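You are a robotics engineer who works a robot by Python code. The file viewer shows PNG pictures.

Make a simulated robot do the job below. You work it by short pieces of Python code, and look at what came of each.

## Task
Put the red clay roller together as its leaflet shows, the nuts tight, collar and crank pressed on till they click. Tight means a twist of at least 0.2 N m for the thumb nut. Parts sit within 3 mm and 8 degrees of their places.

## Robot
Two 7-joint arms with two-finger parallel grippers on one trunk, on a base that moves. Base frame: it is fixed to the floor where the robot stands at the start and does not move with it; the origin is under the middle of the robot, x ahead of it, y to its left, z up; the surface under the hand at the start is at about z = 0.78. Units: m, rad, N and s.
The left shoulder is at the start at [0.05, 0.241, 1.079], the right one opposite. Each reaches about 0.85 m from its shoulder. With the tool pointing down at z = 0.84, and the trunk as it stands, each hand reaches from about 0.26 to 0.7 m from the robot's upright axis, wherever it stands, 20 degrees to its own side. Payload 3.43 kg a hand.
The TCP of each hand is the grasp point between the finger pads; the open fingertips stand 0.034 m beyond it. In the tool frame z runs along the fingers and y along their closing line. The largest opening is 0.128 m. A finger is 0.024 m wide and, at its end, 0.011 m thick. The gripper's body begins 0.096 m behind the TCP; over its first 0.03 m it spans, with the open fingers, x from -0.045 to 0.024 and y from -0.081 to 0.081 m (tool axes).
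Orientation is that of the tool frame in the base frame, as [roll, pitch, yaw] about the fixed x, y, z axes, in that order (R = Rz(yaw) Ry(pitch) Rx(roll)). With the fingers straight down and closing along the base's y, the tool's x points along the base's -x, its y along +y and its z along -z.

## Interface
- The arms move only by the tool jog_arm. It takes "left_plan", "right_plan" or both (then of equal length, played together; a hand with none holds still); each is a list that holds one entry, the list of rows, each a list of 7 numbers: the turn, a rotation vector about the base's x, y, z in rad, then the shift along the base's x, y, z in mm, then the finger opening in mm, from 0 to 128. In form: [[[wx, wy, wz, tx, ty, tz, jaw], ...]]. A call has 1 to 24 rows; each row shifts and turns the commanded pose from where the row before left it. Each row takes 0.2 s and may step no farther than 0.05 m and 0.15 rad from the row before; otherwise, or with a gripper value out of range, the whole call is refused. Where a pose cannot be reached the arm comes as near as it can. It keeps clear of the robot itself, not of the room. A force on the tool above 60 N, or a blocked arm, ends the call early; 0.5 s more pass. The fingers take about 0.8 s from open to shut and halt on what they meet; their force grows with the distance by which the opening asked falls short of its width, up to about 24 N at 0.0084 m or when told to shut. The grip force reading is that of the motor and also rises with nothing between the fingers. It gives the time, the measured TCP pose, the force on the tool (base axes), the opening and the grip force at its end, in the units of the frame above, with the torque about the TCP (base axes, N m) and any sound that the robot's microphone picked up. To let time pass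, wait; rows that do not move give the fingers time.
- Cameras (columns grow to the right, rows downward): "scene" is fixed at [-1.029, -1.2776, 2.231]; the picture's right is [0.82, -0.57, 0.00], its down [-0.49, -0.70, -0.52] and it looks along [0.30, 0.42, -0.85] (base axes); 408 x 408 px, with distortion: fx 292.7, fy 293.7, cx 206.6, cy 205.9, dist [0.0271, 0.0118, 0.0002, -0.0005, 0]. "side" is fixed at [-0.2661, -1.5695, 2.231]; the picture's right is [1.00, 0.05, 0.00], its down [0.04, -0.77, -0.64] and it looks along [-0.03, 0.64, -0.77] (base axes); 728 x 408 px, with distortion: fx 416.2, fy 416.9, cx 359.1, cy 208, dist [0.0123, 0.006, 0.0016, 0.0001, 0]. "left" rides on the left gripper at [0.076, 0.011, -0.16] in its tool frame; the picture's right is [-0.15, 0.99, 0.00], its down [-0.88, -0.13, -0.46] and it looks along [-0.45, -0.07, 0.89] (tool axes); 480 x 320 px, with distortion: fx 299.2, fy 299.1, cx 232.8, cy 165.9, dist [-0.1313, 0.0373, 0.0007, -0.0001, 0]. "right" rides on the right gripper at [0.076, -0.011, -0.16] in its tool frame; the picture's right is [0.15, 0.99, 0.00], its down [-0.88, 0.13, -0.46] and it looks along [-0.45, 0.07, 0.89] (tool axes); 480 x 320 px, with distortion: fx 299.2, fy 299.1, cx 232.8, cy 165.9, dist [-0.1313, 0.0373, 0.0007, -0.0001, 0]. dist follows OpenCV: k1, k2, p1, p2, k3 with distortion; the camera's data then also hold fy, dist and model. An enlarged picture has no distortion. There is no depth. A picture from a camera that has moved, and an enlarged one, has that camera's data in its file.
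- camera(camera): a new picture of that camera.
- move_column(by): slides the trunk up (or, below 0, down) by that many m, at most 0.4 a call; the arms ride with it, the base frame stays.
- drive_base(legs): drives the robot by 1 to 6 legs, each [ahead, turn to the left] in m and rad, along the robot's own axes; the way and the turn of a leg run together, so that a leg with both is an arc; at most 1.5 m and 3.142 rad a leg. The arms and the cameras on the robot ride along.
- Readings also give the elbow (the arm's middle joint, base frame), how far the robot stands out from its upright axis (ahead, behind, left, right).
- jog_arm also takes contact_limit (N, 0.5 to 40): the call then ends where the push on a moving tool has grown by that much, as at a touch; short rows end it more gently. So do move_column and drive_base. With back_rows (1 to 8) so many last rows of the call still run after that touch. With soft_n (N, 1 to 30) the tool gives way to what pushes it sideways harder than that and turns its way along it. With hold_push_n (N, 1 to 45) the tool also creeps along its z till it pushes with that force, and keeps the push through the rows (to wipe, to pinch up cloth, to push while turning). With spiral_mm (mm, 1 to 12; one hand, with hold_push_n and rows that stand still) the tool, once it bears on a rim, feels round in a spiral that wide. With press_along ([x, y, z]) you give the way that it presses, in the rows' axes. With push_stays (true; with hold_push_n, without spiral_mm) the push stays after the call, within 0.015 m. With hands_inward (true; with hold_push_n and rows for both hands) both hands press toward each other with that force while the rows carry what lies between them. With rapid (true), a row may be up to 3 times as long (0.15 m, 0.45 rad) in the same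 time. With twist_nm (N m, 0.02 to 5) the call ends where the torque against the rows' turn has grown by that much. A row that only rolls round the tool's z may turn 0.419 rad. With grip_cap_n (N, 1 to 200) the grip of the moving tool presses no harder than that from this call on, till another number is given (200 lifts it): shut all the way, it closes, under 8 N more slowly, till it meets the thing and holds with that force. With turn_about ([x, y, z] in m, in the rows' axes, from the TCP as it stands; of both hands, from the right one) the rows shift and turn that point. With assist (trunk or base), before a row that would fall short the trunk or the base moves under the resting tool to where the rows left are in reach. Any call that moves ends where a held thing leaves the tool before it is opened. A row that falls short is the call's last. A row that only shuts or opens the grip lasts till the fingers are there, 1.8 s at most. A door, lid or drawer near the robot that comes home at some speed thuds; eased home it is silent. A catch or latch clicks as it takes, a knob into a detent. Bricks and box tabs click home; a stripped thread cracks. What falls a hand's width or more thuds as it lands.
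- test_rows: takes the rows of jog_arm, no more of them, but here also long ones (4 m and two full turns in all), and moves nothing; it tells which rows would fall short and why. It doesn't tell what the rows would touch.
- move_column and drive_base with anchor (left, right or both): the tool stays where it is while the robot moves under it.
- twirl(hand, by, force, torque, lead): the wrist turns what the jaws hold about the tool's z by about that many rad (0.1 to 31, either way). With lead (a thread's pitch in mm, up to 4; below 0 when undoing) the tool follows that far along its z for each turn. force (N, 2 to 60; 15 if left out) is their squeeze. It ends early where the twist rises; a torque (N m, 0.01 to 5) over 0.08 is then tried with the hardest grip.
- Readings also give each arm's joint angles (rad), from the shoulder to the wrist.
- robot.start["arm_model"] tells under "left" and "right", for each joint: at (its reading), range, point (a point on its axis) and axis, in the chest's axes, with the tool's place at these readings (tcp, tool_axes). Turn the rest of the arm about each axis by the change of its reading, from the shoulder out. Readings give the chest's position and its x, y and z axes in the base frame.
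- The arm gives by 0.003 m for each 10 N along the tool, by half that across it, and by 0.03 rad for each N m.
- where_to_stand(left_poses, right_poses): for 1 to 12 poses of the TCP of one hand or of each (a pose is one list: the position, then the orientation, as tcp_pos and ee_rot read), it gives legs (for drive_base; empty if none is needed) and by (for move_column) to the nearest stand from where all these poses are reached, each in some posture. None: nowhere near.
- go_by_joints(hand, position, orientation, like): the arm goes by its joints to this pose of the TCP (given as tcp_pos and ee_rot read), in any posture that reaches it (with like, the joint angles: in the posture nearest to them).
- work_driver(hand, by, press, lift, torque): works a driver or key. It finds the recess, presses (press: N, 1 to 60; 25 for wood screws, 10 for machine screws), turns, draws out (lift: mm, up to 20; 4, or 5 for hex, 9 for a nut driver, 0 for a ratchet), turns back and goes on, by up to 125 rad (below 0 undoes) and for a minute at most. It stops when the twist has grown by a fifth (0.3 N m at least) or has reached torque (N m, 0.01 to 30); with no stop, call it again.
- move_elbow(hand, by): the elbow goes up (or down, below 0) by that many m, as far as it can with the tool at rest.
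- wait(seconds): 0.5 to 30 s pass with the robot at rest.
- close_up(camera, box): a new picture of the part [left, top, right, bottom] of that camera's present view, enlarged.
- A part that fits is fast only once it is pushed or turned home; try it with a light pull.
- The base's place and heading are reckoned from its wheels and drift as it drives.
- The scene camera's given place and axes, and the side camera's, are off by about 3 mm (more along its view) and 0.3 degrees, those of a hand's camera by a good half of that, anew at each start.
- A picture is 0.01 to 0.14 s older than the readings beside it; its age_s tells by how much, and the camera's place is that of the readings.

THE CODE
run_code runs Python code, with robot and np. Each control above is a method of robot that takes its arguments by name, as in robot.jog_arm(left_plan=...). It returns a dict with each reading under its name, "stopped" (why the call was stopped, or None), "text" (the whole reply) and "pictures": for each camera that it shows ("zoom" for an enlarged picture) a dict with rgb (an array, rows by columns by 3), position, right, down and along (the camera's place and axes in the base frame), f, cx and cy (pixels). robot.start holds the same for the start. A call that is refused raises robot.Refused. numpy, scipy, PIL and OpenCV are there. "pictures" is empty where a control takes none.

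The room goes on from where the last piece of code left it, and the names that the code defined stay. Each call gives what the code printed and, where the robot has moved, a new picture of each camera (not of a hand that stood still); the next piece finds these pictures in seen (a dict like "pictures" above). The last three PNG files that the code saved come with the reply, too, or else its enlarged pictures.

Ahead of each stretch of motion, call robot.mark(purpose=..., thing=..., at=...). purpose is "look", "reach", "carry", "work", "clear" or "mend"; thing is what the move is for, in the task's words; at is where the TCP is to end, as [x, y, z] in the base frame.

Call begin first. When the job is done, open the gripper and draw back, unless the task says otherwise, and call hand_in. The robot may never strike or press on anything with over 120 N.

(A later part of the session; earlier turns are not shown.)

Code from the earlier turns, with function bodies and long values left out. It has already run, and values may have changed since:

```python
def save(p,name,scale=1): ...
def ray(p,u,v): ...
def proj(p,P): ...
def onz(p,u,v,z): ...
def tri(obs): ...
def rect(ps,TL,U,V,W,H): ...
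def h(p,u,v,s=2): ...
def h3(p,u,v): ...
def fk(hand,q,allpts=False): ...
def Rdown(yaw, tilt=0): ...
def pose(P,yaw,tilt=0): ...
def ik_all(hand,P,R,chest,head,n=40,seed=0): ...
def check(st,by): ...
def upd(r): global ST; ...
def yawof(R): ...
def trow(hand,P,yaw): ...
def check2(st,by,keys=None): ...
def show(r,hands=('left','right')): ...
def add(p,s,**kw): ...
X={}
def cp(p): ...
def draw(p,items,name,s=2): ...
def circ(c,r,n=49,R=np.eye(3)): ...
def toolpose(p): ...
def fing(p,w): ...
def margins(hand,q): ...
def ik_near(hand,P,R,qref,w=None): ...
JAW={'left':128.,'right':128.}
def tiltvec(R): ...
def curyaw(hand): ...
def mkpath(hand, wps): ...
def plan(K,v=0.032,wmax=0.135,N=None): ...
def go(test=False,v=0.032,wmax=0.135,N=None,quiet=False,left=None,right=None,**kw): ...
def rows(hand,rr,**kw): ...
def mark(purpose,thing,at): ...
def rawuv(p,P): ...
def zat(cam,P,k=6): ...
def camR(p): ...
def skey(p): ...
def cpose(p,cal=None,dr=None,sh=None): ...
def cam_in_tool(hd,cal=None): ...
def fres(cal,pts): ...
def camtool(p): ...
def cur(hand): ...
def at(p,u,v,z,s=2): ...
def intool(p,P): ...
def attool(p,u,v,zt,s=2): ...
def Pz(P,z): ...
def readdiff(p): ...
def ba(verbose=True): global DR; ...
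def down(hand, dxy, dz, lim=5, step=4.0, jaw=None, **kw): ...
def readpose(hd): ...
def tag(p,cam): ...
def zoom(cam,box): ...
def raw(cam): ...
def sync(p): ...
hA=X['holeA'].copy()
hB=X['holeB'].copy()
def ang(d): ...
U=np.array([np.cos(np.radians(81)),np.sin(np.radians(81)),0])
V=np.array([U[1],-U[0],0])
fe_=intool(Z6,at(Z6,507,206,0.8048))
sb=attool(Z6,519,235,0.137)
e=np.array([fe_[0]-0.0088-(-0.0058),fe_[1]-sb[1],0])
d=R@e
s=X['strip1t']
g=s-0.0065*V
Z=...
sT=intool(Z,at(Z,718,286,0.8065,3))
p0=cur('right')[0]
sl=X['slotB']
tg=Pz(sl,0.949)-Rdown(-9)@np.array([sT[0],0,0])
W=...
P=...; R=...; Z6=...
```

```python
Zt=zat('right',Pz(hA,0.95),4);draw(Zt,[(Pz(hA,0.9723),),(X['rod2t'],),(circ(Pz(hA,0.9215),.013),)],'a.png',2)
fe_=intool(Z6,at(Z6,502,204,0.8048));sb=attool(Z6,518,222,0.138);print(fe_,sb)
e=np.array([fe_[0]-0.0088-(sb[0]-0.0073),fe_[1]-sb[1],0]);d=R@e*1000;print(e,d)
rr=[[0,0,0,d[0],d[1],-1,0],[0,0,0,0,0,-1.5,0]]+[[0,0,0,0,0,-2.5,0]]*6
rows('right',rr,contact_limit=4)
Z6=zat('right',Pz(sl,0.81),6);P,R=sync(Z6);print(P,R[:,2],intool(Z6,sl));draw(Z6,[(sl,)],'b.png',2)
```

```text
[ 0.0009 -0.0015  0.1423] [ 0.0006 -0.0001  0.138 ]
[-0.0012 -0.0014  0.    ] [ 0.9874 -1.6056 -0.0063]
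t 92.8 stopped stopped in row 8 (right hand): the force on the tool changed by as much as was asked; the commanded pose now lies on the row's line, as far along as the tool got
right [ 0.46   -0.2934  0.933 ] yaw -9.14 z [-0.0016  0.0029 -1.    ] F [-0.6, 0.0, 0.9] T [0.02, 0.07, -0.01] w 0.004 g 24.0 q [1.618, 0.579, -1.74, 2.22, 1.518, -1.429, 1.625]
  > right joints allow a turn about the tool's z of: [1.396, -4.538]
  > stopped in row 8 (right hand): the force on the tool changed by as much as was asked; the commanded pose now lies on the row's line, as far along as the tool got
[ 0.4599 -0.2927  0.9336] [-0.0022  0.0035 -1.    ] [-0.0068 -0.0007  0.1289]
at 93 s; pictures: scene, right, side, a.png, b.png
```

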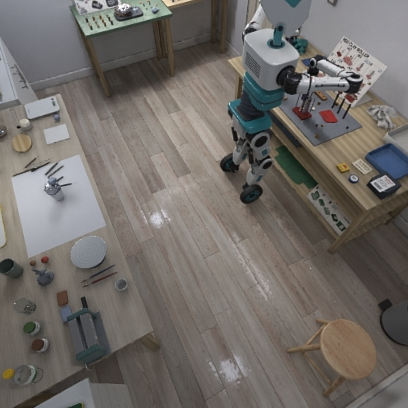

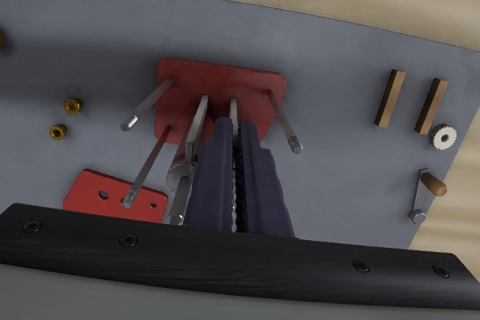

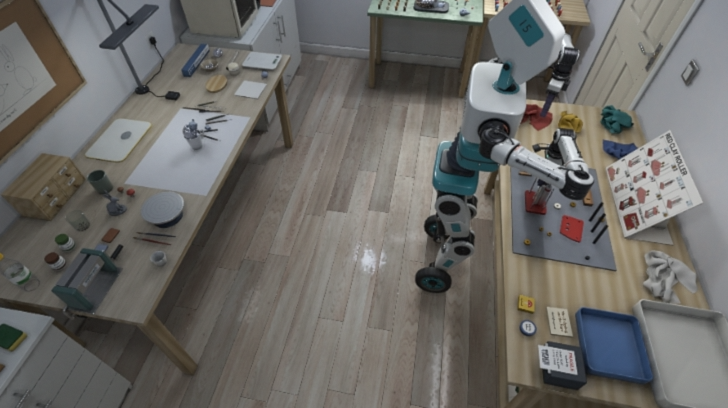

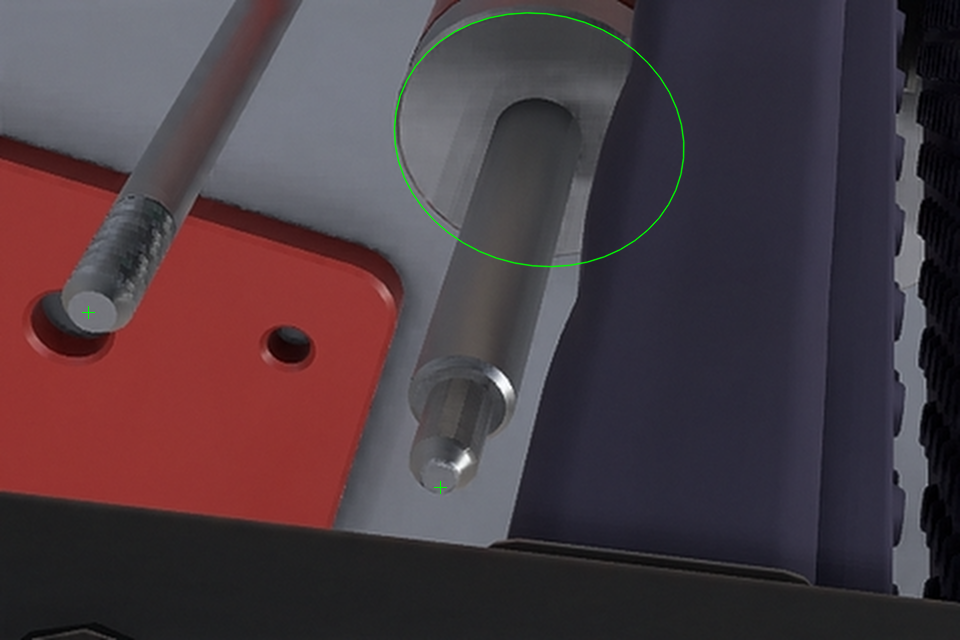

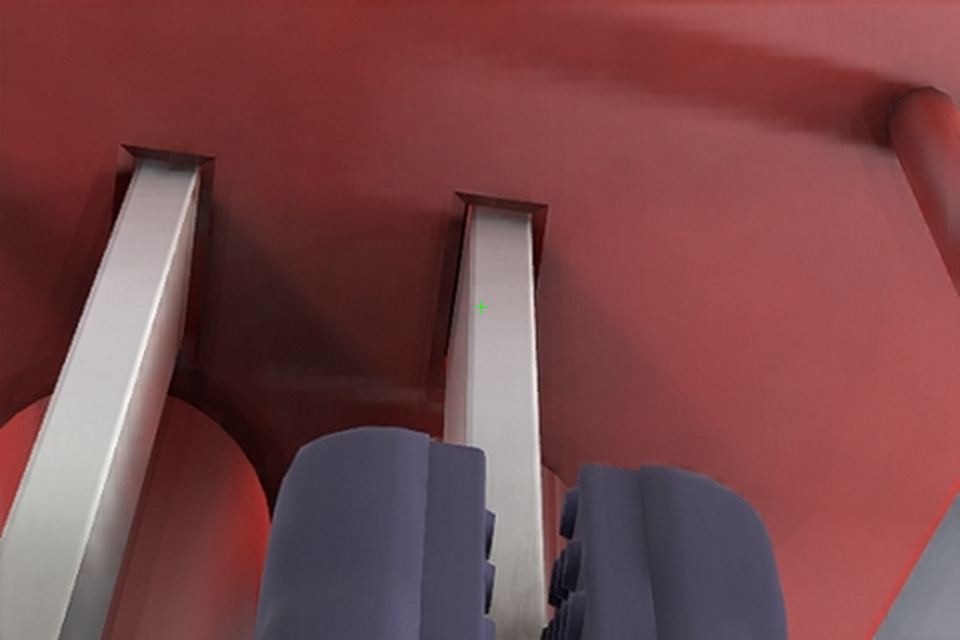

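```python
p0=P.copy();mark('clear','second white strip',Pz(p0,1.02))
rows('right',[[0,0,0,0,0,0,14]]);sync(raw('right'))
s=X['sp1t']
mark('reach','first black spacer',Pz(s,0.92))
W=dict(right=[(Pz(p0-0.002*V,0.985),-9,16),(Pz(p0+0.008*V,1.028),-9,26),(Pz((p0+s)/2,1.035),-9,32),(Pz(s-0.006*V,0.985),-9),(Pz(s,0.92),-9,32)])
if go(test=True,**W):
    go(**W)
    Z=zat('right',Pz(s,0.87),3);P,R=sync(Z);print(P,R[:,2],intool(Z,s));draw(Z,[(circ(s,.0065),),(circ(Pz(s,0.7905),.0065),),(X['sp2t'],),(X['nut3'],)],'a.png',3)
    Zr=zat('right',X['sp2t'],6);draw(Zr,[(X['sp2t'],)],'b.png',1)
```

```text
t 93.6 stopped None
right [ 0.4605 -0.2934  0.9335] yaw -8.57 z [-0.0036  0.0032 -1.    ] F [0.1, 0.1, -0.5] T [-0.02, -0.01, -0.06] w 0.0142 g 0.0 q [1.618, 0.581, -1.74, 2.217, 1.518, -1.429, 1.613]
  > right joints allow a turn about the tool's z of: [1.396, -4.538]
15 rows: every row is in reach
t 97.2 stopped None
right [ 0.6891 -0.3933  0.9189] yaw -9.43 z [ 0.0024 -0.004  -1.    ] F [0.2, 0.5, 0.4] T [-0.03, -0.04, 0.01] w 0.0318 g 0.0 q [1.541, 0.436, -1.686, 1.239, 1.583, -1.44, 0.794]
  > right joints allow a turn about the tool's z of: [2.094, -3.665]
[ 0.6889 -0.3928  0.9184] [ 0.0026 -0.0034 -1.    ] [ 0.0014 -0.0004  0.0121]
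at 97 s; pictures: scene, right, side, a.png, b.png
```

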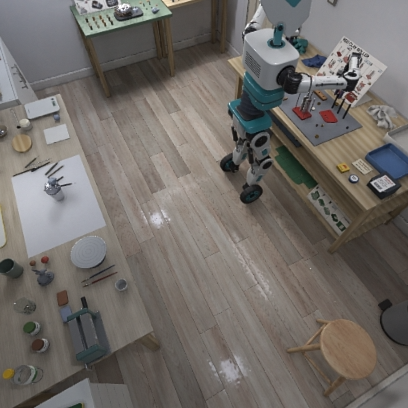

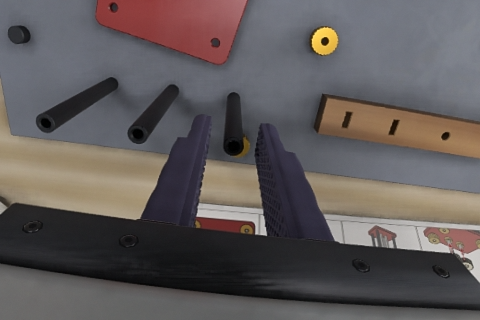

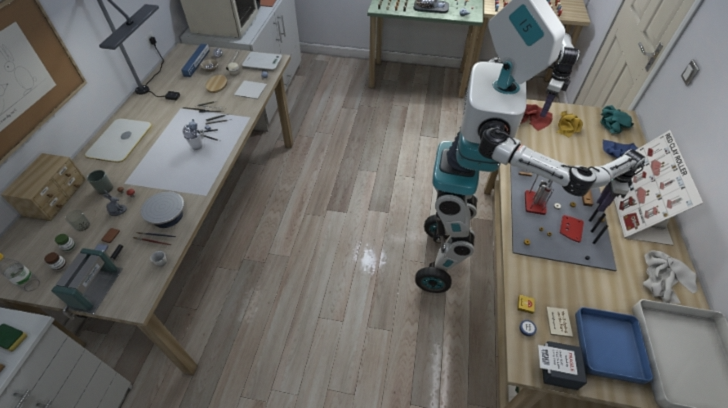

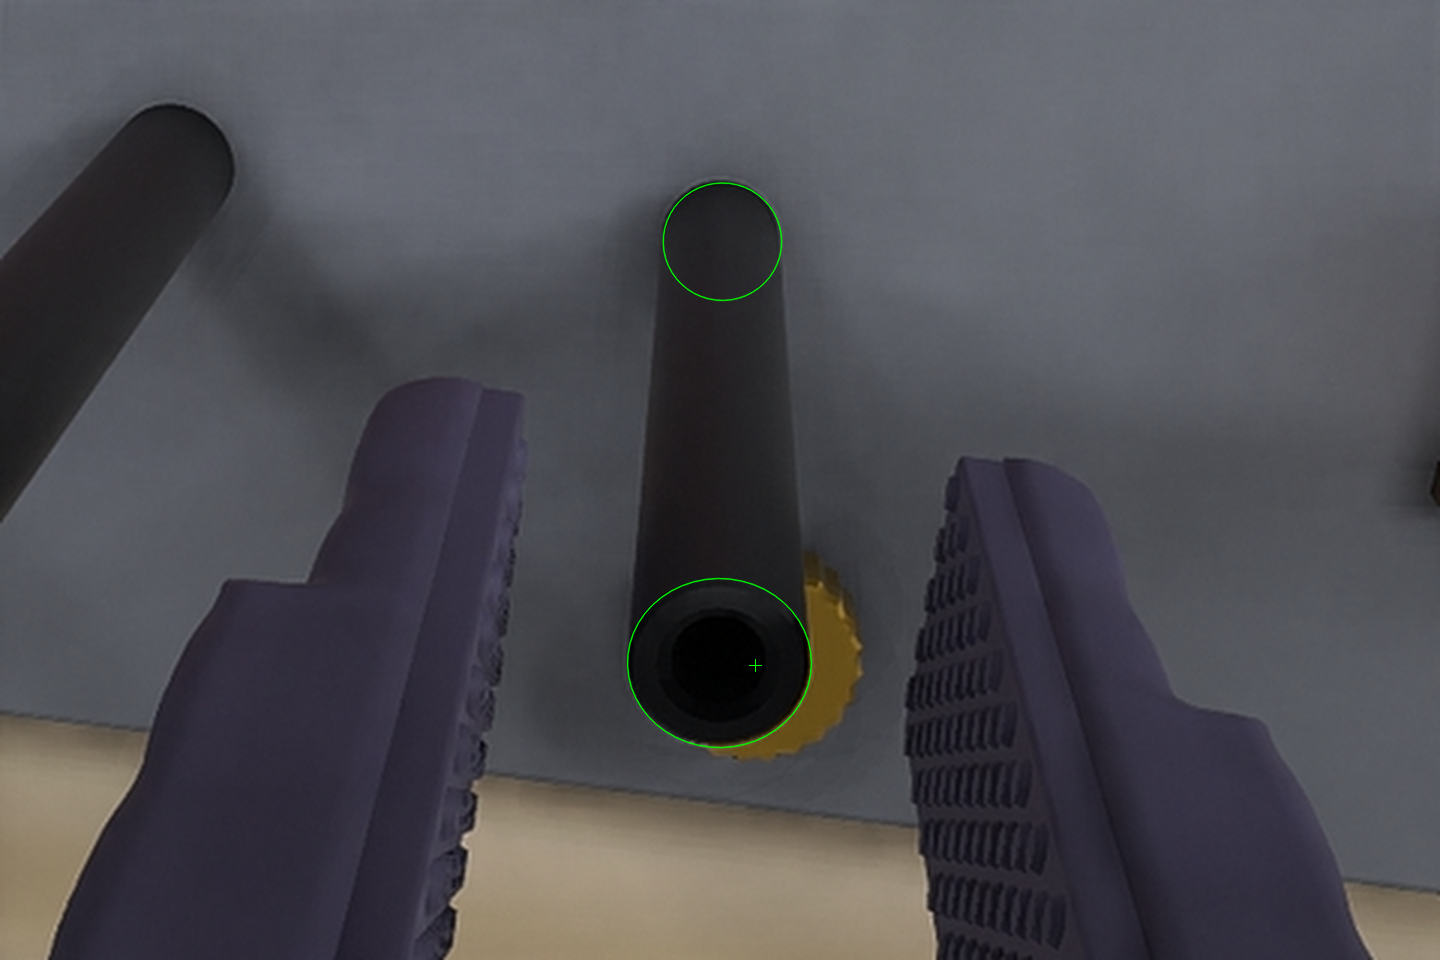

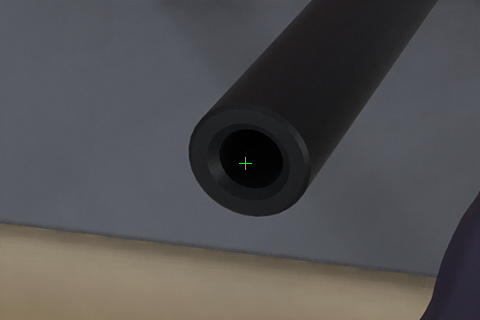

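```python
add(Z,3,sp1t=(719,665));add(Zr,1,sp2t=(249,161))
rows('right',[[0,0,0,0,0,0,0]]);Z=zat('right',Pz(s,0.87),3);P,R=sync(Z);draw(Z,[(circ(s,.0065),),(circ(Pz(s,0.7905),.0065),)],'c.png',2)
sT=intool(Z,s);sB=intool(Z,Pz(s,0.7905));print(sT,sB)
p0=P.copy();rd=X['rod3t'];tg=Pz(rd,0.944+0.012+sB[2])-Rdown(-9)@np.array([sB[0],0,0])
mark('carry','first black spacer',Pz(tg,0.933))
W=dict(right=[(Pz(p0,0.945),-9,0),(Pz(p0*0.8+tg*0.2,1.05),-9),(Pz(p0*0.4+tg*0.6,1.115),-9),(Pz(p0*0.06+tg*0.94,1.112),-9),(tg,-9)])
if go(test=True,**W):
    go(**W)
    Z6=zat('right',rd,4);P,R=sync(Z6);print(P,R[:,2],intool(Z6,rd));draw(Z6,[(circ(rd,.003),),(circ(Pz(rd,0.805),.003),),(circ(P+R@[sB[0],0,sB[2]],.0065),(0,255,255)),(Pz(hB,0.9578),)],'a.png',3)
    Zo=zat('left',rd,6);draw(Zo,[(rd,),(circ(P+R@[sB[0],0,sB[2]],.0065),(0,255,255))],'b.png',2)
```

```text
t 98.0 stopped None
right [ 0.689  -0.3932  0.9192] yaw -9.43 z [ 0.0027 -0.0021 -1.    ] F [0.6, 0.2, -1.3] T [0.0, -0.02, -0.01] w 0.0118 g 23.7 q [1.541, 0.438, -1.686, 1.239, 1.581, -1.44, 0.794]
  > right joints allow a turn about the tool's z of: [2.094, -3.665]
[ 0.0013 -0.0005  0.0124] [ 0.0017 -0.0003  0.1282]
15 rows: every row is in reach
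t 101.4 stopped None
right [ 0.4523 -0.2596  1.0826] yaw -8.91 z [ 0.0017 -0.0019 -1.    ] F [0.1, -0.3, -0.1] T [-0.02, -0.01, 0.01] w 0.0118 g 24.2 q [1.915, 0.469, -1.484, 2.129, 1.955, -1.613, 1.665]
  > right joints allow a turn about the tool's z of: [2.094, -4.712]
[ 0.4518 -0.2589  1.0831] [ 0.0028 -0.0017 -1.    ] [0.0009 0.0007 0.1392]
at 101 s; pictures: scene, right, side, c.png, a.png, b.png
```

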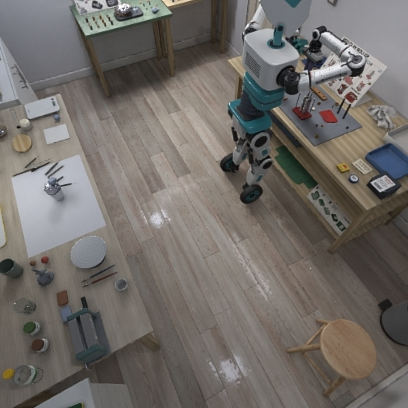

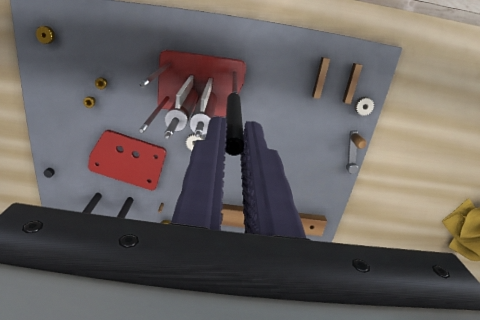

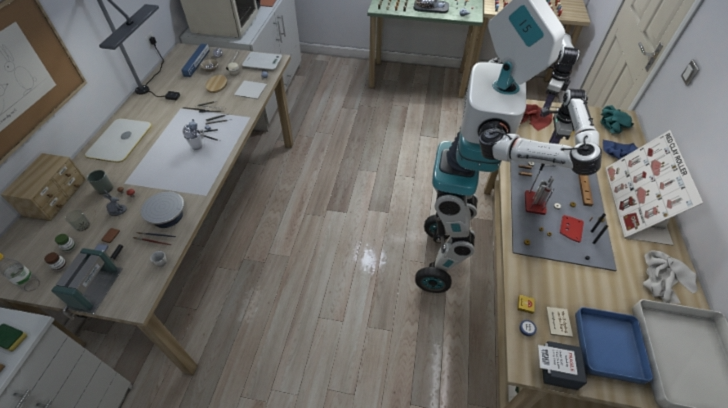

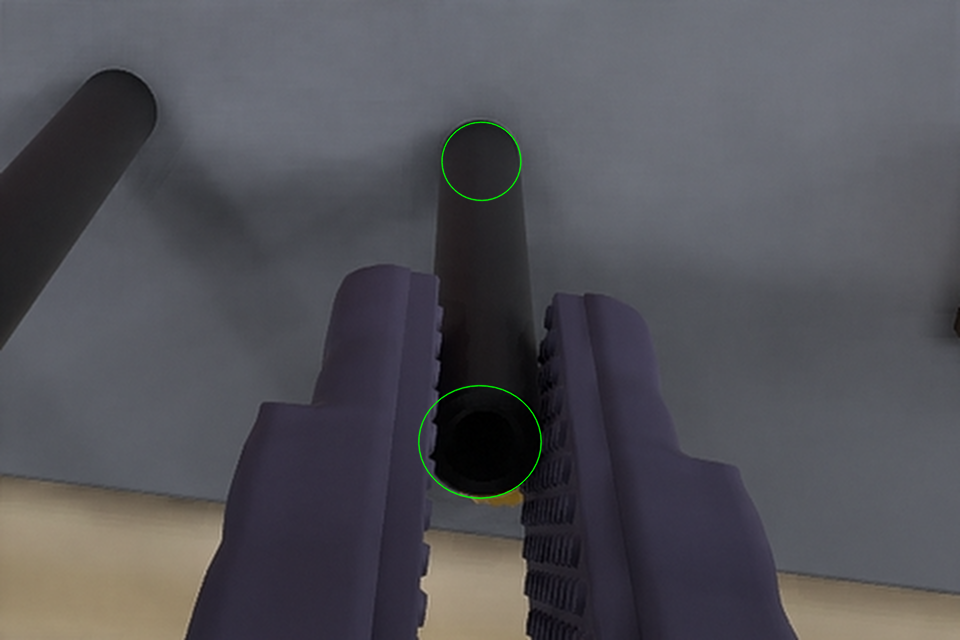

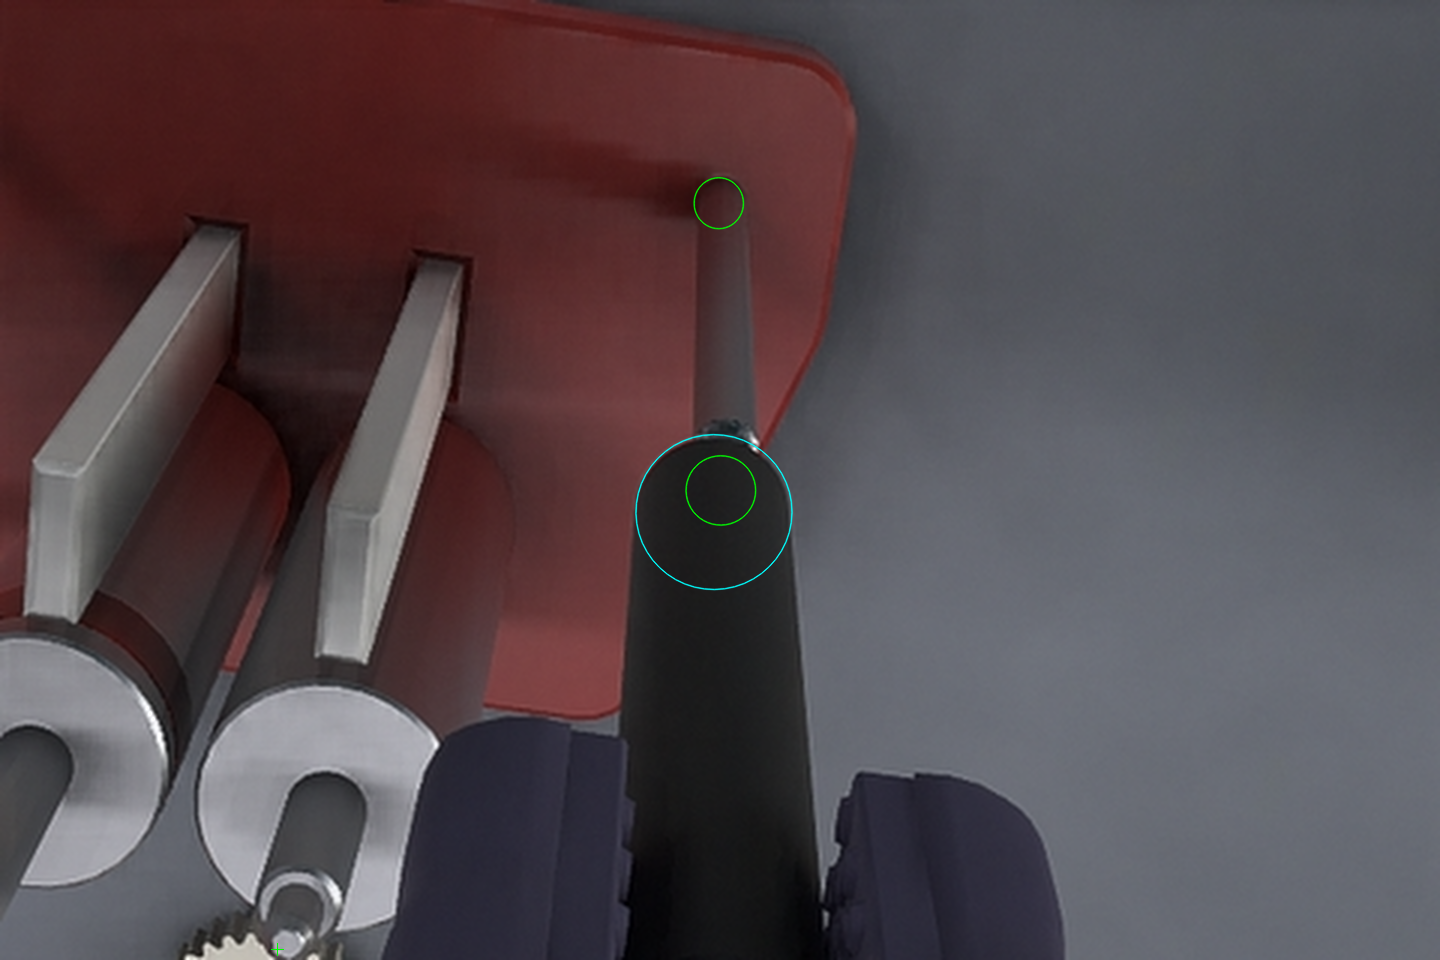

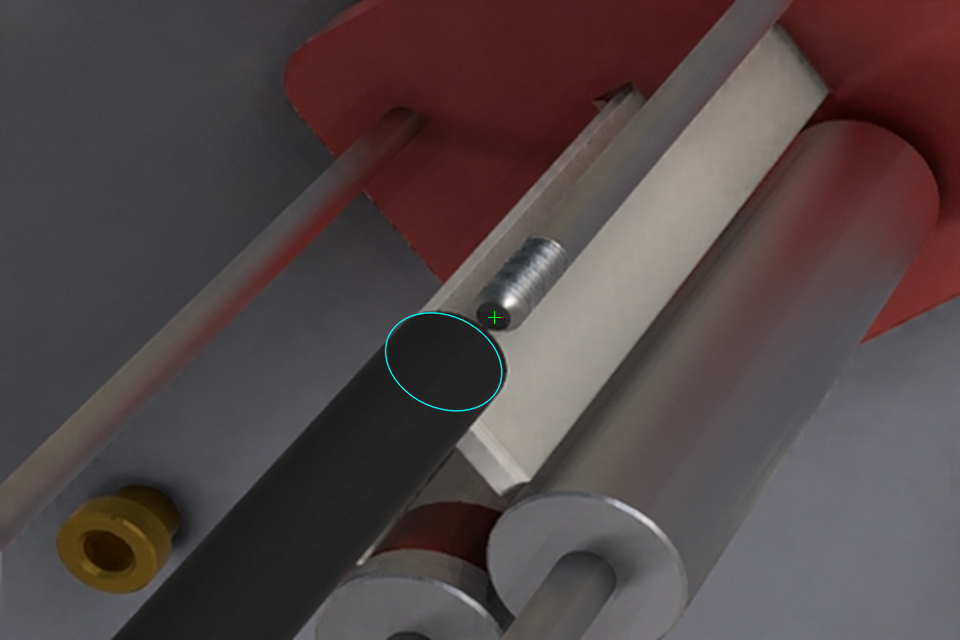

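```python
d=R@np.array([-0.0003,0.0012,0])*1000
mark('carry','first black spacer',Pz(tg,0.933))
rr=[[0,0,0,d[0],d[1],-2,0]]+[[0,0,0,0,0,-3,0]]*5+[[0,0,0,0,0,-5,0]]*4
r=rows('right',rr,contact_limit=3)
Z6=zat('right',rd,4);P,R=sync(Z6);print(P,R[:,2],intool(Z6,rd),intool(Z6,Pz(rd,0.805)));draw(Z6,[(circ(Pz(rd,0.805),.003),),(circ(P+R@[sB[0],0,sB[2]],.0065),(0,255,255)),(Pz(hB,0.9578),)],'a.png',2)
```

```text
t 103.8 stopped stopped in row 10 (right hand): the force on the tool changed by as much as was asked; the commanded pose now lies on the row's line, as far along as the tool got
right [ 0.4528 -0.2585  1.0597] yaw -8.86 z [ 0.0017 -0.0019 -1.    ] F [-0.5, -0.1, 0.7] T [0.05, 0.01, 0.02] w 0.0118 g 24.0 q [1.869, 0.468, -1.522, 2.155, 1.892, -1.578, 1.677]
  > right joints allow a turn about the tool's z of: [1.396, -4.712]
  > stopped in row 10 (right hand): the force on the tool changed by as much as was asked; the commanded pose now lies on the row's line, as far along as the tool got
[ 0.4524 -0.258   1.0598] [ 0.002  -0.0014 -1.    ] [ 0.0012 -0.0003  0.1159] [ 0.0015 -0.0002  0.2548]
at 104 s; pictures: scene, right, side, a.png
```

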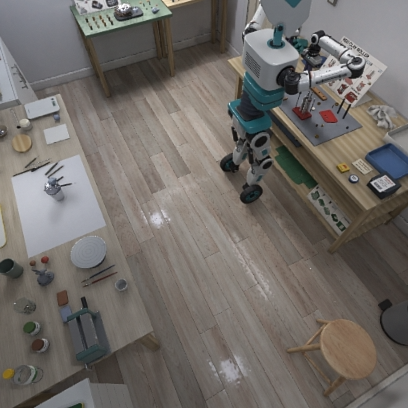

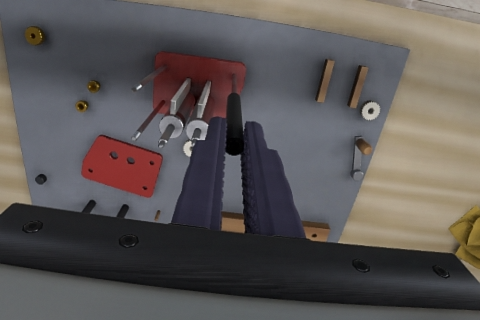

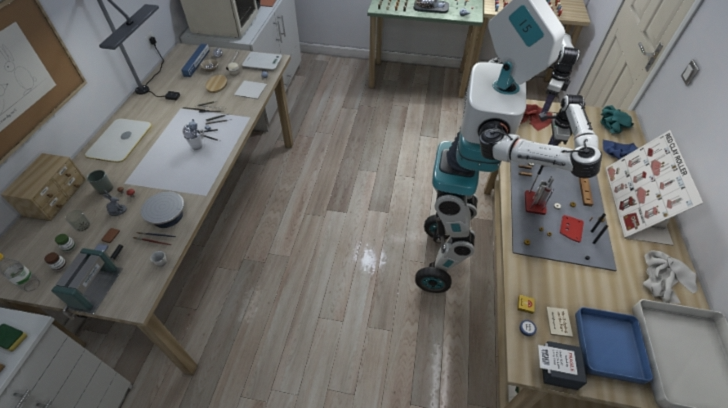

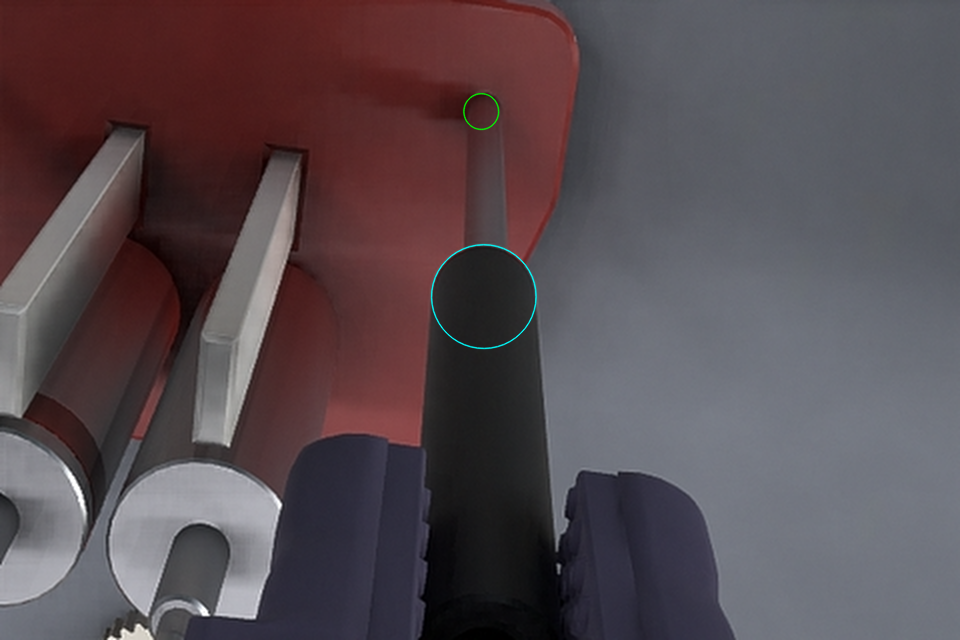

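```python
d=R@np.array([0.0,0.0004,0])*1000
rr=[[0,0,0,d[0],d[1],-1.5,0]]+[[0,0,0,0,0,-2.5,0]]*3+[[0,0,0,0,0,-7.3,0]]*15+[[0,0,0,0,0,-3,0]]*4
r=rows('right',rr,contact_limit=6)
Z6=zat('right',Pz(rd,0.85),3);P,R=sync(Z6);print(P,R[:,2],intool(Z6,rd),intool(Z6,Pz(rd,0.805)));draw(Z6,[(circ(Pz(rd,0.805),.003),),(circ(P+R@[sB[0],0,sB[2]],.0065),(0,255,255)),(Pz(hB,0.9578),)],'a.png',2)
```

```text
t 110.3 stopped stopped in row 23 (right hand): the force on the tool changed by as much as was asked; the commanded pose now lies on the row's line, as far along as the tool got
right [ 0.4527 -0.2584  0.9348] yaw -8.86 z [ 0.0017 -0.0019 -1.    ] F [0.7, 0.3, 0.2] T [-0.03, -0.02, -0.01] w 0.0118 g 23.8 q [1.641, 0.445, -1.763, 2.201, 1.524, -1.405, 1.737]
  > right joints allow a turn about the tool's z of: [1.222, -4.712]
  > stopped in row 23 (right hand): the force on the tool changed by as much as was asked; the commanded pose now lies on the row's line, as far along as the tool got
[ 0.4525 -0.2584  0.9348] [ 0.0031 -0.0019 -1.    ] [ 0.0011 -0.     -0.0091] [0.0015 0.0001 0.1298]
at 110 s; pictures: scene, right, side, a.png
```

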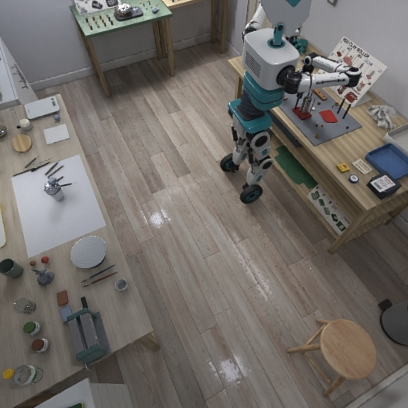

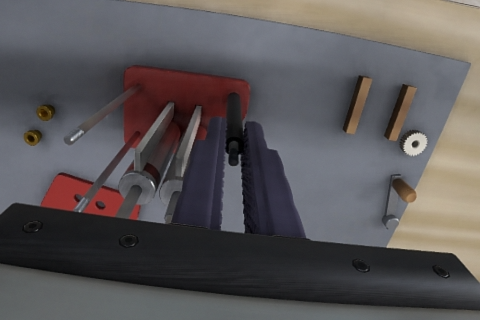

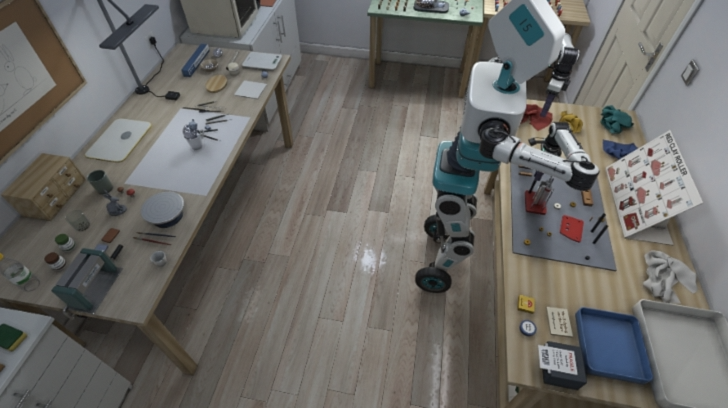

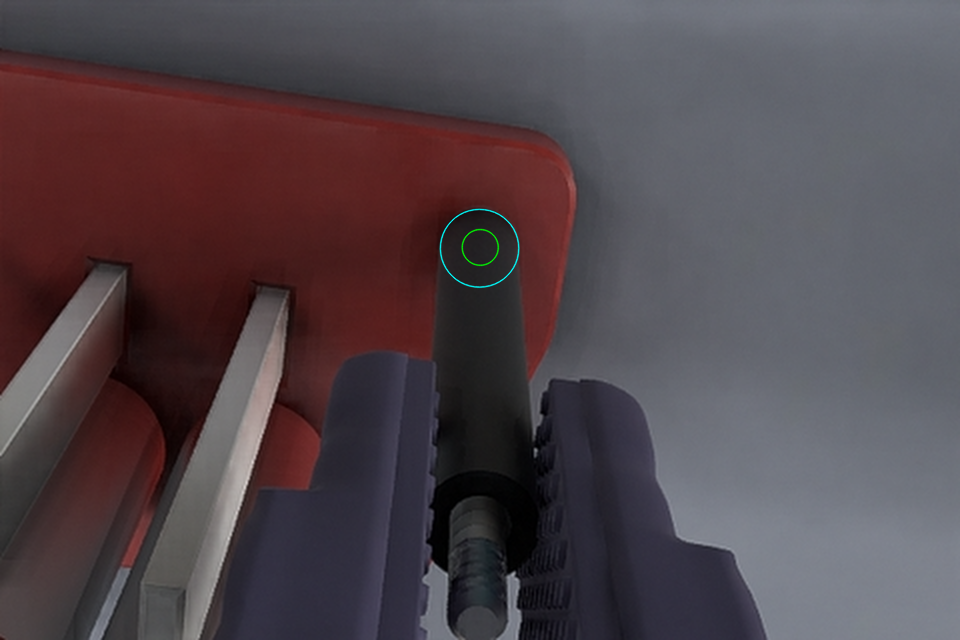

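```python
D=ba(['sp2t','sp3t']);P,R=sync(Z6)
p0=P.copy();mark('clear','first black spacer',Pz(p0,1.02))
rows('right',[[0,0,0,0,0,0,22]]);sync(raw('right'))
s=X['sp2t']
mark('reach','second black spacer',Pz(s,0.92))
W=dict(right=[(Pz(p0,0.985),-9,23),(Pz(p0+0.01*V,1.028),-7,28),(Pz((p0+s)/2,1.035),15,32),(Pz(s-0.006*V,0.985),33),(Pz(s,0.92),35,32)])
if go(test=True,**W):
    go(**W)
    Z=zat('right',Pz(s,0.87),3);P,R=sync(Z);print(P,R[:,2],intool(Z,s));draw(Z,[(circ(s,.0065),),(circ(Pz(s,0.7895),.0065),)],'a.png',2)
```

```text
sp2t [ 0.6783 -0.4525  0.9063] sd [0.4 0.3 0.9] worst ('sc0', [-0.31, 0.12])
sp3t [ 0.6692 -0.5117  0.9063] sd [0.5 0.4 1. ] worst ('si0', [-0.33, 0.09])
left [ 0.3678 -0.9474  0.1742 -1.6521  0.6122  0.9794] sd [0.2 0.3 0.7 0.9 0.9 0.8]
right [-0.5156  0.8087  1.4693  0.0417 -0.5798  0.0119] sd [0.2 0.3 0.7 0.9 0.9 0.7]
rms 0.5407759945838394 cost 95.7544589353829
t 111.3 stopped None
right [ 0.4527 -0.2584  0.9347] yaw -8.86 z [ 0.0017 -0.0019 -1.    ] F [0.0, 0.0, 0.0] T [-0.03, 0.02, 0.01] w 0.0216 g 0.0 q [1.641, 0.445, -1.763, 2.201, 1.524, -1.405, 1.737]
  > right joints allow a turn about the tool's z of: [1.222, -4.712]
16 rows: every row is in reach
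t 115.0 stopped None
right [ 0.6779 -0.4546  0.9207] yaw 35.27 z [-0.0077 -0.0047 -1.    ] F [-0.7, 0.4, 0.4] T [0.0, -0.01, 0.02] w 0.0319 g 0.0 q [1.527, 0.569, -1.662, 1.262, 1.571, -1.459, -0.094]
  > right joints allow a turn about the tool's z of: [2.967, -2.793]
[ 0.6777 -0.4543  0.9202] [-0.0081 -0.0043 -1.    ] [-0.0016  0.0011  0.0139]
at 115 s; pictures: scene, right, side, a.png
```

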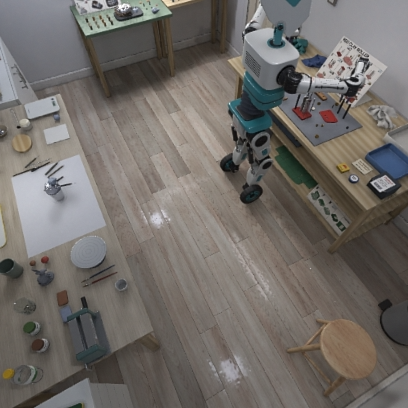

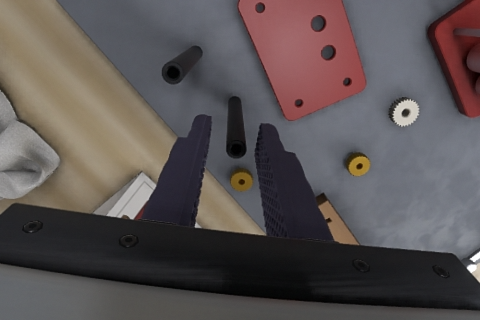

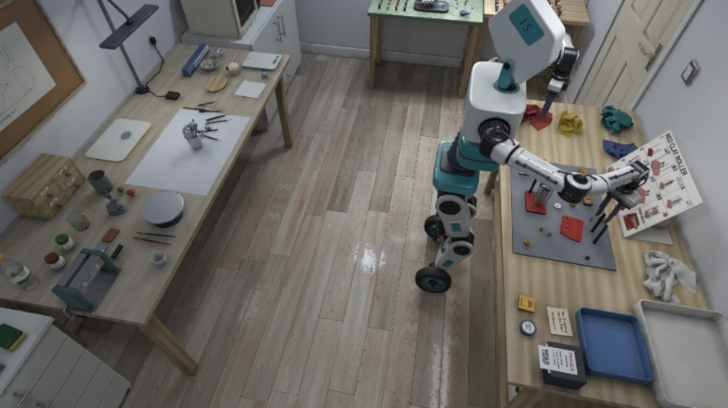

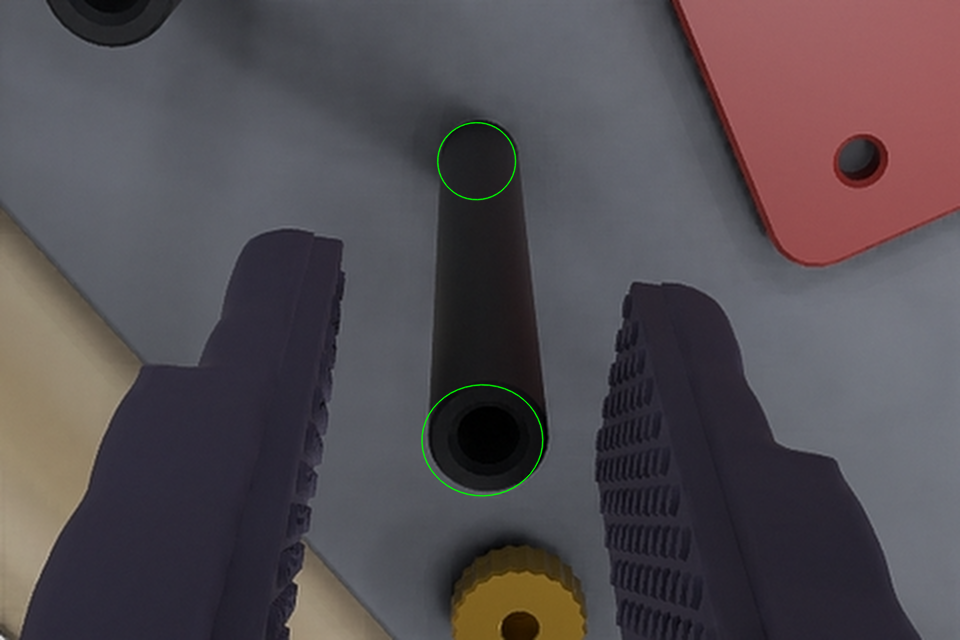

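```python
s=at(Z,488,438,0.9063);print(s)
go(right=[(Pz(s,0.92),35,22)]);rows('right',[[0,0,0,0,0,0,0]])
Z=zat('right',Pz(s,0.87),3);P,R=sync(Z);draw(Z,[(circ(s,.0065),),(circ(Pz(s,0.7895),.0065),)],'c.png',2)
sT=intool(Z,s);sB=intool(Z,Pz(s,0.7895));print(sT,sB)
p0=P.copy();rd=X['rod2t'];yw=75;tg=Pz(rd,0.944+0.012+sB[2])-Rdown(yw)@np.array([sB[0],0,0])
mark('carry','second black spacer',Pz(tg,0.935))
W=dict(right=[(Pz(p0,0.945),35,0),(Pz(p0*0.8+tg*0.2,1.04),45),(Pz(p0*0.4+tg*0.6,1.098),65),(Pz(p0*0.06+tg*0.94,1.102),yw),(tg,yw)])
if go(test=True,**W):
    go(**W)
    Z6=zat('right',rd,4);P,R=sync(Z6);print(P,R[:,2],intool(Z6,rd));draw(Z6,[(circ(rd,.003),),(circ(Pz(rd,0.805),.003),),(circ(P+R@[sB[0],0,sB[2]],.0065),(0,255,255)),(X['rod1t'],)],'a.png',3)
    Zo=zat('left',rd,6);draw(Zo,[(rd,),(circ(P+R@[sB[0],0,sB[2]],.0065),(0,255,255))],'b.png',2)
```

```text
[ 0.6776 -0.4522  0.9063]
t 115.9 stopped None
right [ 0.6777 -0.451   0.9193] yaw 34.76 z [ 0.0097  0.0036 -0.9999] F [0.5, -0.3, 0.4] T [0.0, 0.03, 0.02] w 0.0217 g 0.0 q [1.524, 0.579, -1.658, 1.285, 1.562, -1.443, -0.072]
  > right joints allow a turn about the tool's z of: [2.967, -2.793]
t 116.7 stopped None
right [ 0.6777 -0.451   0.9192] yaw 34.76 z [ 0.0097  0.0036 -0.9999] F [-0.1, 0.3, 0.1] T [0.01, 0.01, -0.04] w 0.0117 g 24.6 q [1.524, 0.579, -1.658, 1.285, 1.562, -1.443, -0.072]
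  > right joints allow a turn about the tool's z of: [2.967, -2.793]
[ 0.0012 -0.0007  0.0134] [ 0.0022 -0.0005  0.1302]
12 rows: every row is in reach
t 119.6 stopped None
right [ 0.4857 -0.3564  1.0883] yaw 75.21 z [-0.0039  0.0031 -1.    ] F [0.0, 0.3, -0.6] T [0.01, 0.0, 0.01] w 0.0117 g 24.1 q [1.834, 0.757, -1.452, 2.093, 1.895, -1.728, -0.113]
  > right joints allow a turn about the tool's z of: [3.665, -2.967]
[ 0.4864 -0.3558  1.088 ] [-0.0044  0.0036 -1.    ] [ 0.0033 -0.0013  0.1436]
at 120 s; pictures: scene, right, side, c.png, a.png, b.png
```

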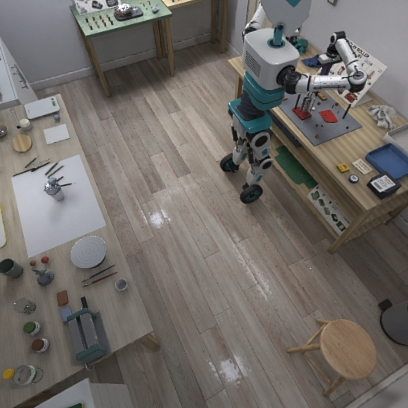

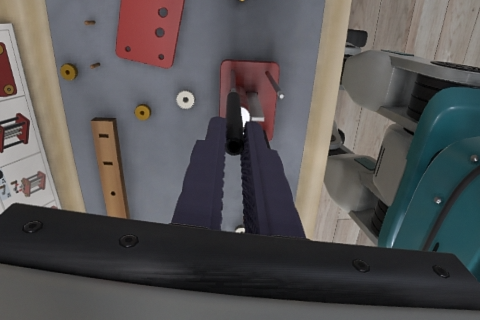

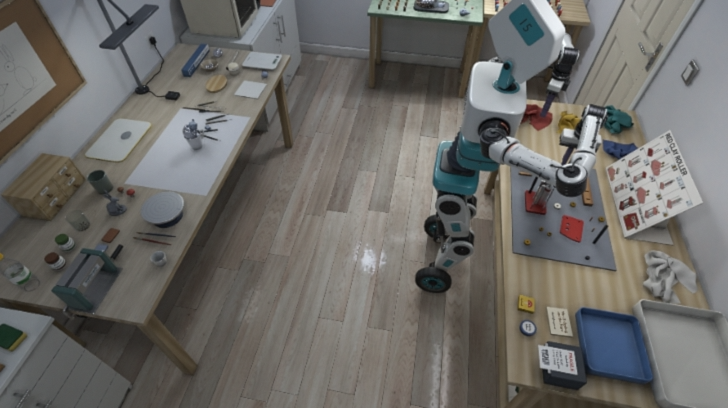

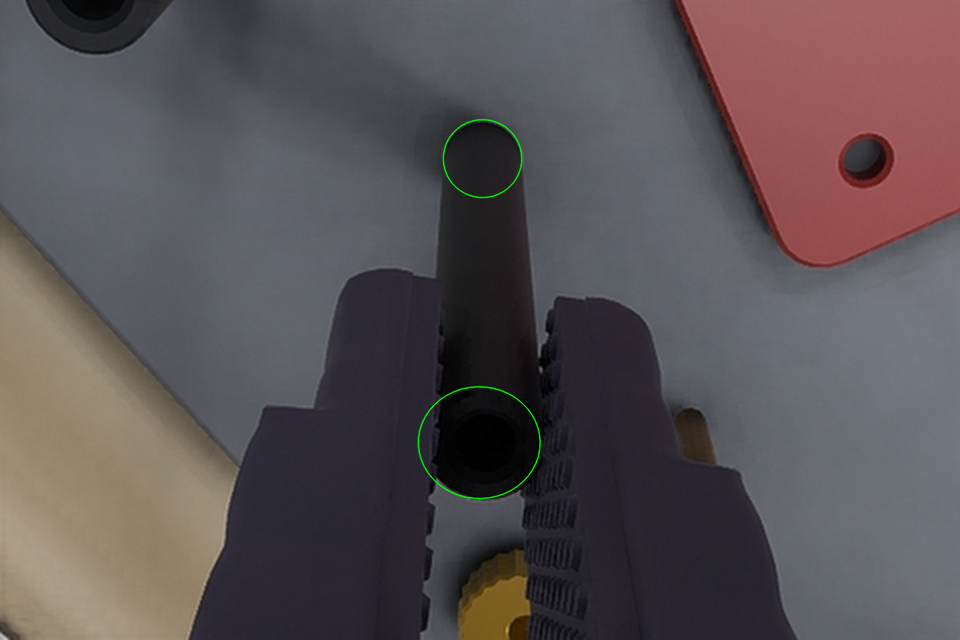

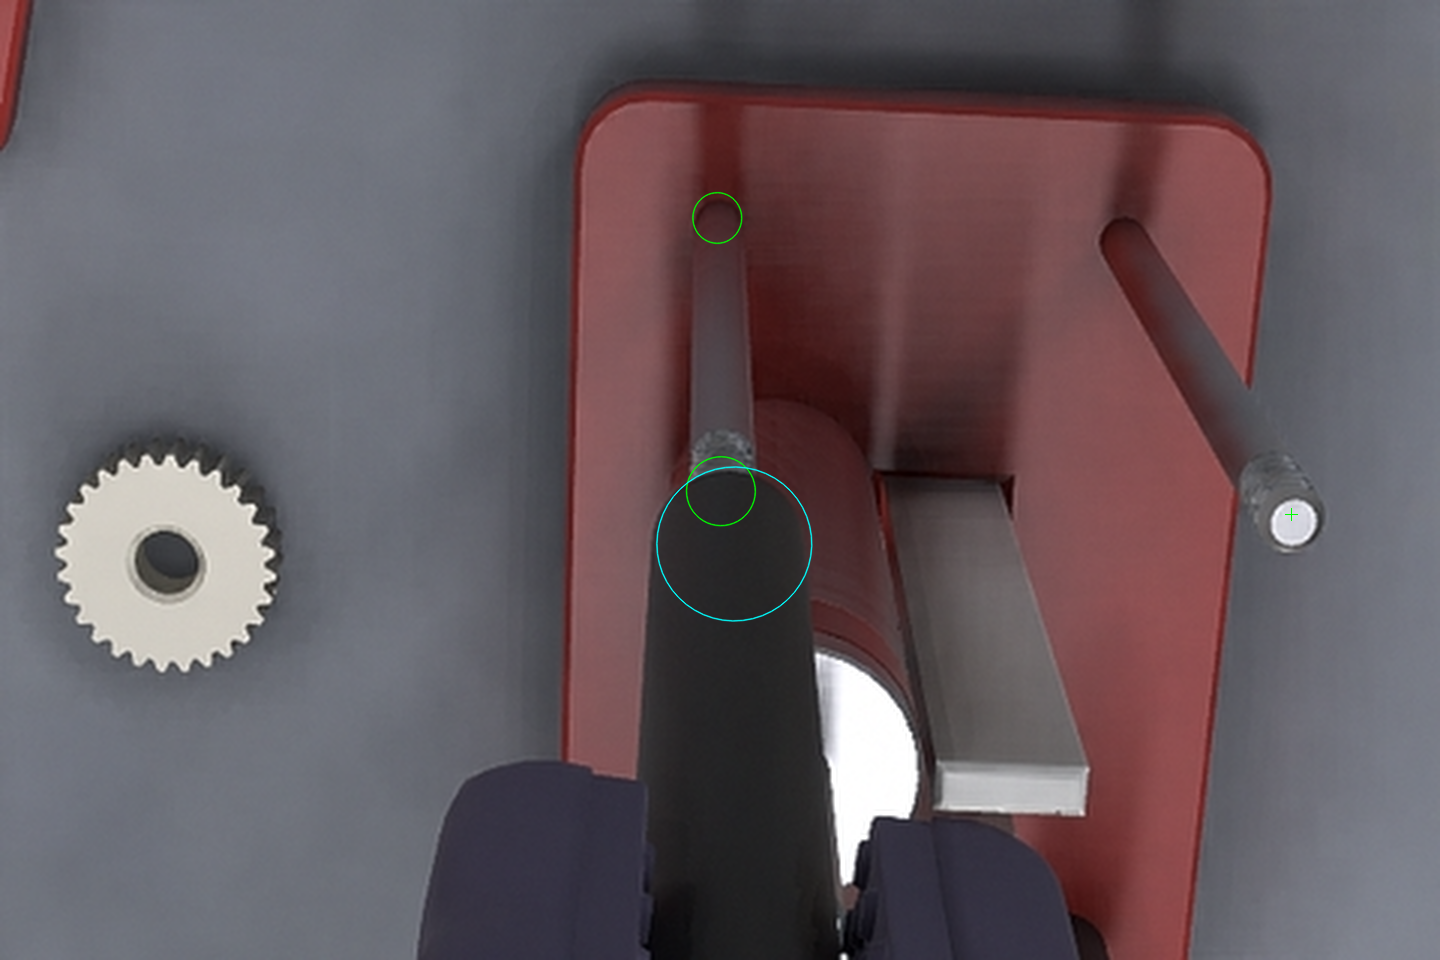

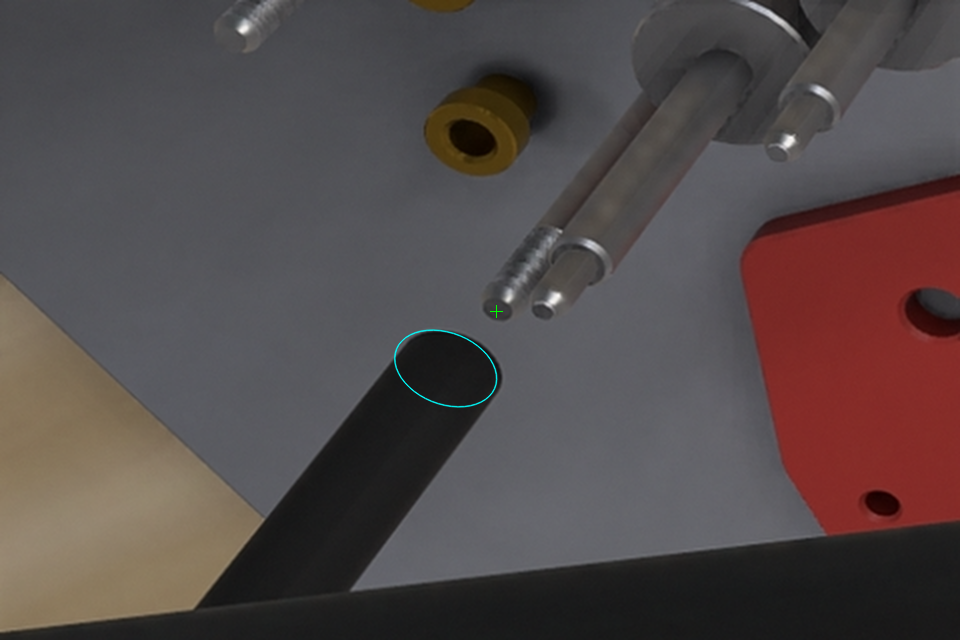

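```python
def mkpath(hand,wps):
    p,R=cur(hand);y=curyaw(hand);j=JAW[hand];tv=tiltvec(R)
    K=[np.r_[p,y,j,tv]]
    for w in wps:
        y=y if w[1] is None else w[1]; j=j if len(w)<3 or w[2] is None else w[2]
        K.append(np.r_[w[0],y,j,w[3] if len(w)>3 else tv*0.5])
    return np.array(K)
add(Z6,3,rod1t=(1294,522),gear1=(167,564));add(Zo,2,rod2t=(497,310),rod1t=(233,37),bush4=(472,137),tp3=(881,504))
d=R@np.array([0.0009,-0.0007,0])*1000
rr=[[0,0,0,d[0],d[1],-2,0]]+[[0,0,0,0,0,-3.5,0]]*8
r=rows('right',rr,contact_limit=5)
if not r['stopped']:
    z=camtool(raw('right'))[0][2];dz=(z-0.9345)*1000
    r=rows('right',[[0,0,0,0,0,-(dz-6)/14,0]]*14+[[0,0,0,0,0,-3,0]]*4,contact_limit=6)
Z6=zat('right',Pz(rd,0.85),3);P,R=sync(Z6);print(P,R[:,2],intool(Z6,rd),intool(Z6,Pz(rd,0.805)));draw(Z6,[(circ(Pz(rd,0.805),.003),),(circ(P+R@[sB[0],0,sB[2]],.0065),(0,255,255))],'a.png',2)
```

```text
t 121.7 stopped None
right [ 0.4878 -0.3569  1.057 ] yaw 75.21 z [ 0.0011  0.0018 -1.    ] F [-0.7, 0.4, -0.3] T [0.03, 0.07, -0.02] w 0.0117 g 24.4 q [1.777, 0.771, -1.487, 2.131, 1.819, -1.684, -0.106]
  > right joints allow a turn about the tool's z of: [3.142, -2.793]
t 127.7 stopped stopped in row 17 (right hand): the force on the tool changed by as much as was asked; the commanded pose now lies on the row's line, as far along as the tool got
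right [ 0.4868 -0.3569  0.9354] yaw 75.21 z [ 0.003   0.0013 -1.    ] F [-0.8, -0.3, 0.9] T [0.01, 0.0, 0.0] w 0.0117 g 23.7 q [1.522, 0.784, -1.658, 2.171, 1.471, -1.491, -0.093]
  > right joints allow a turn about the tool's z of: [3.142, -2.793]
  > stopped in row 17 (right hand): the force on the tool changed by as much as was asked; the commanded pose now lies on the row's line, as far along as the tool got
[ 0.487  -0.3567  0.9351] [ 0.0018  0.0004 -1.    ] [ 0.0023  0.0002 -0.0093] [0.0024 0.0004 0.1301]
at 128 s; pictures: scene, right, side, a.png
```

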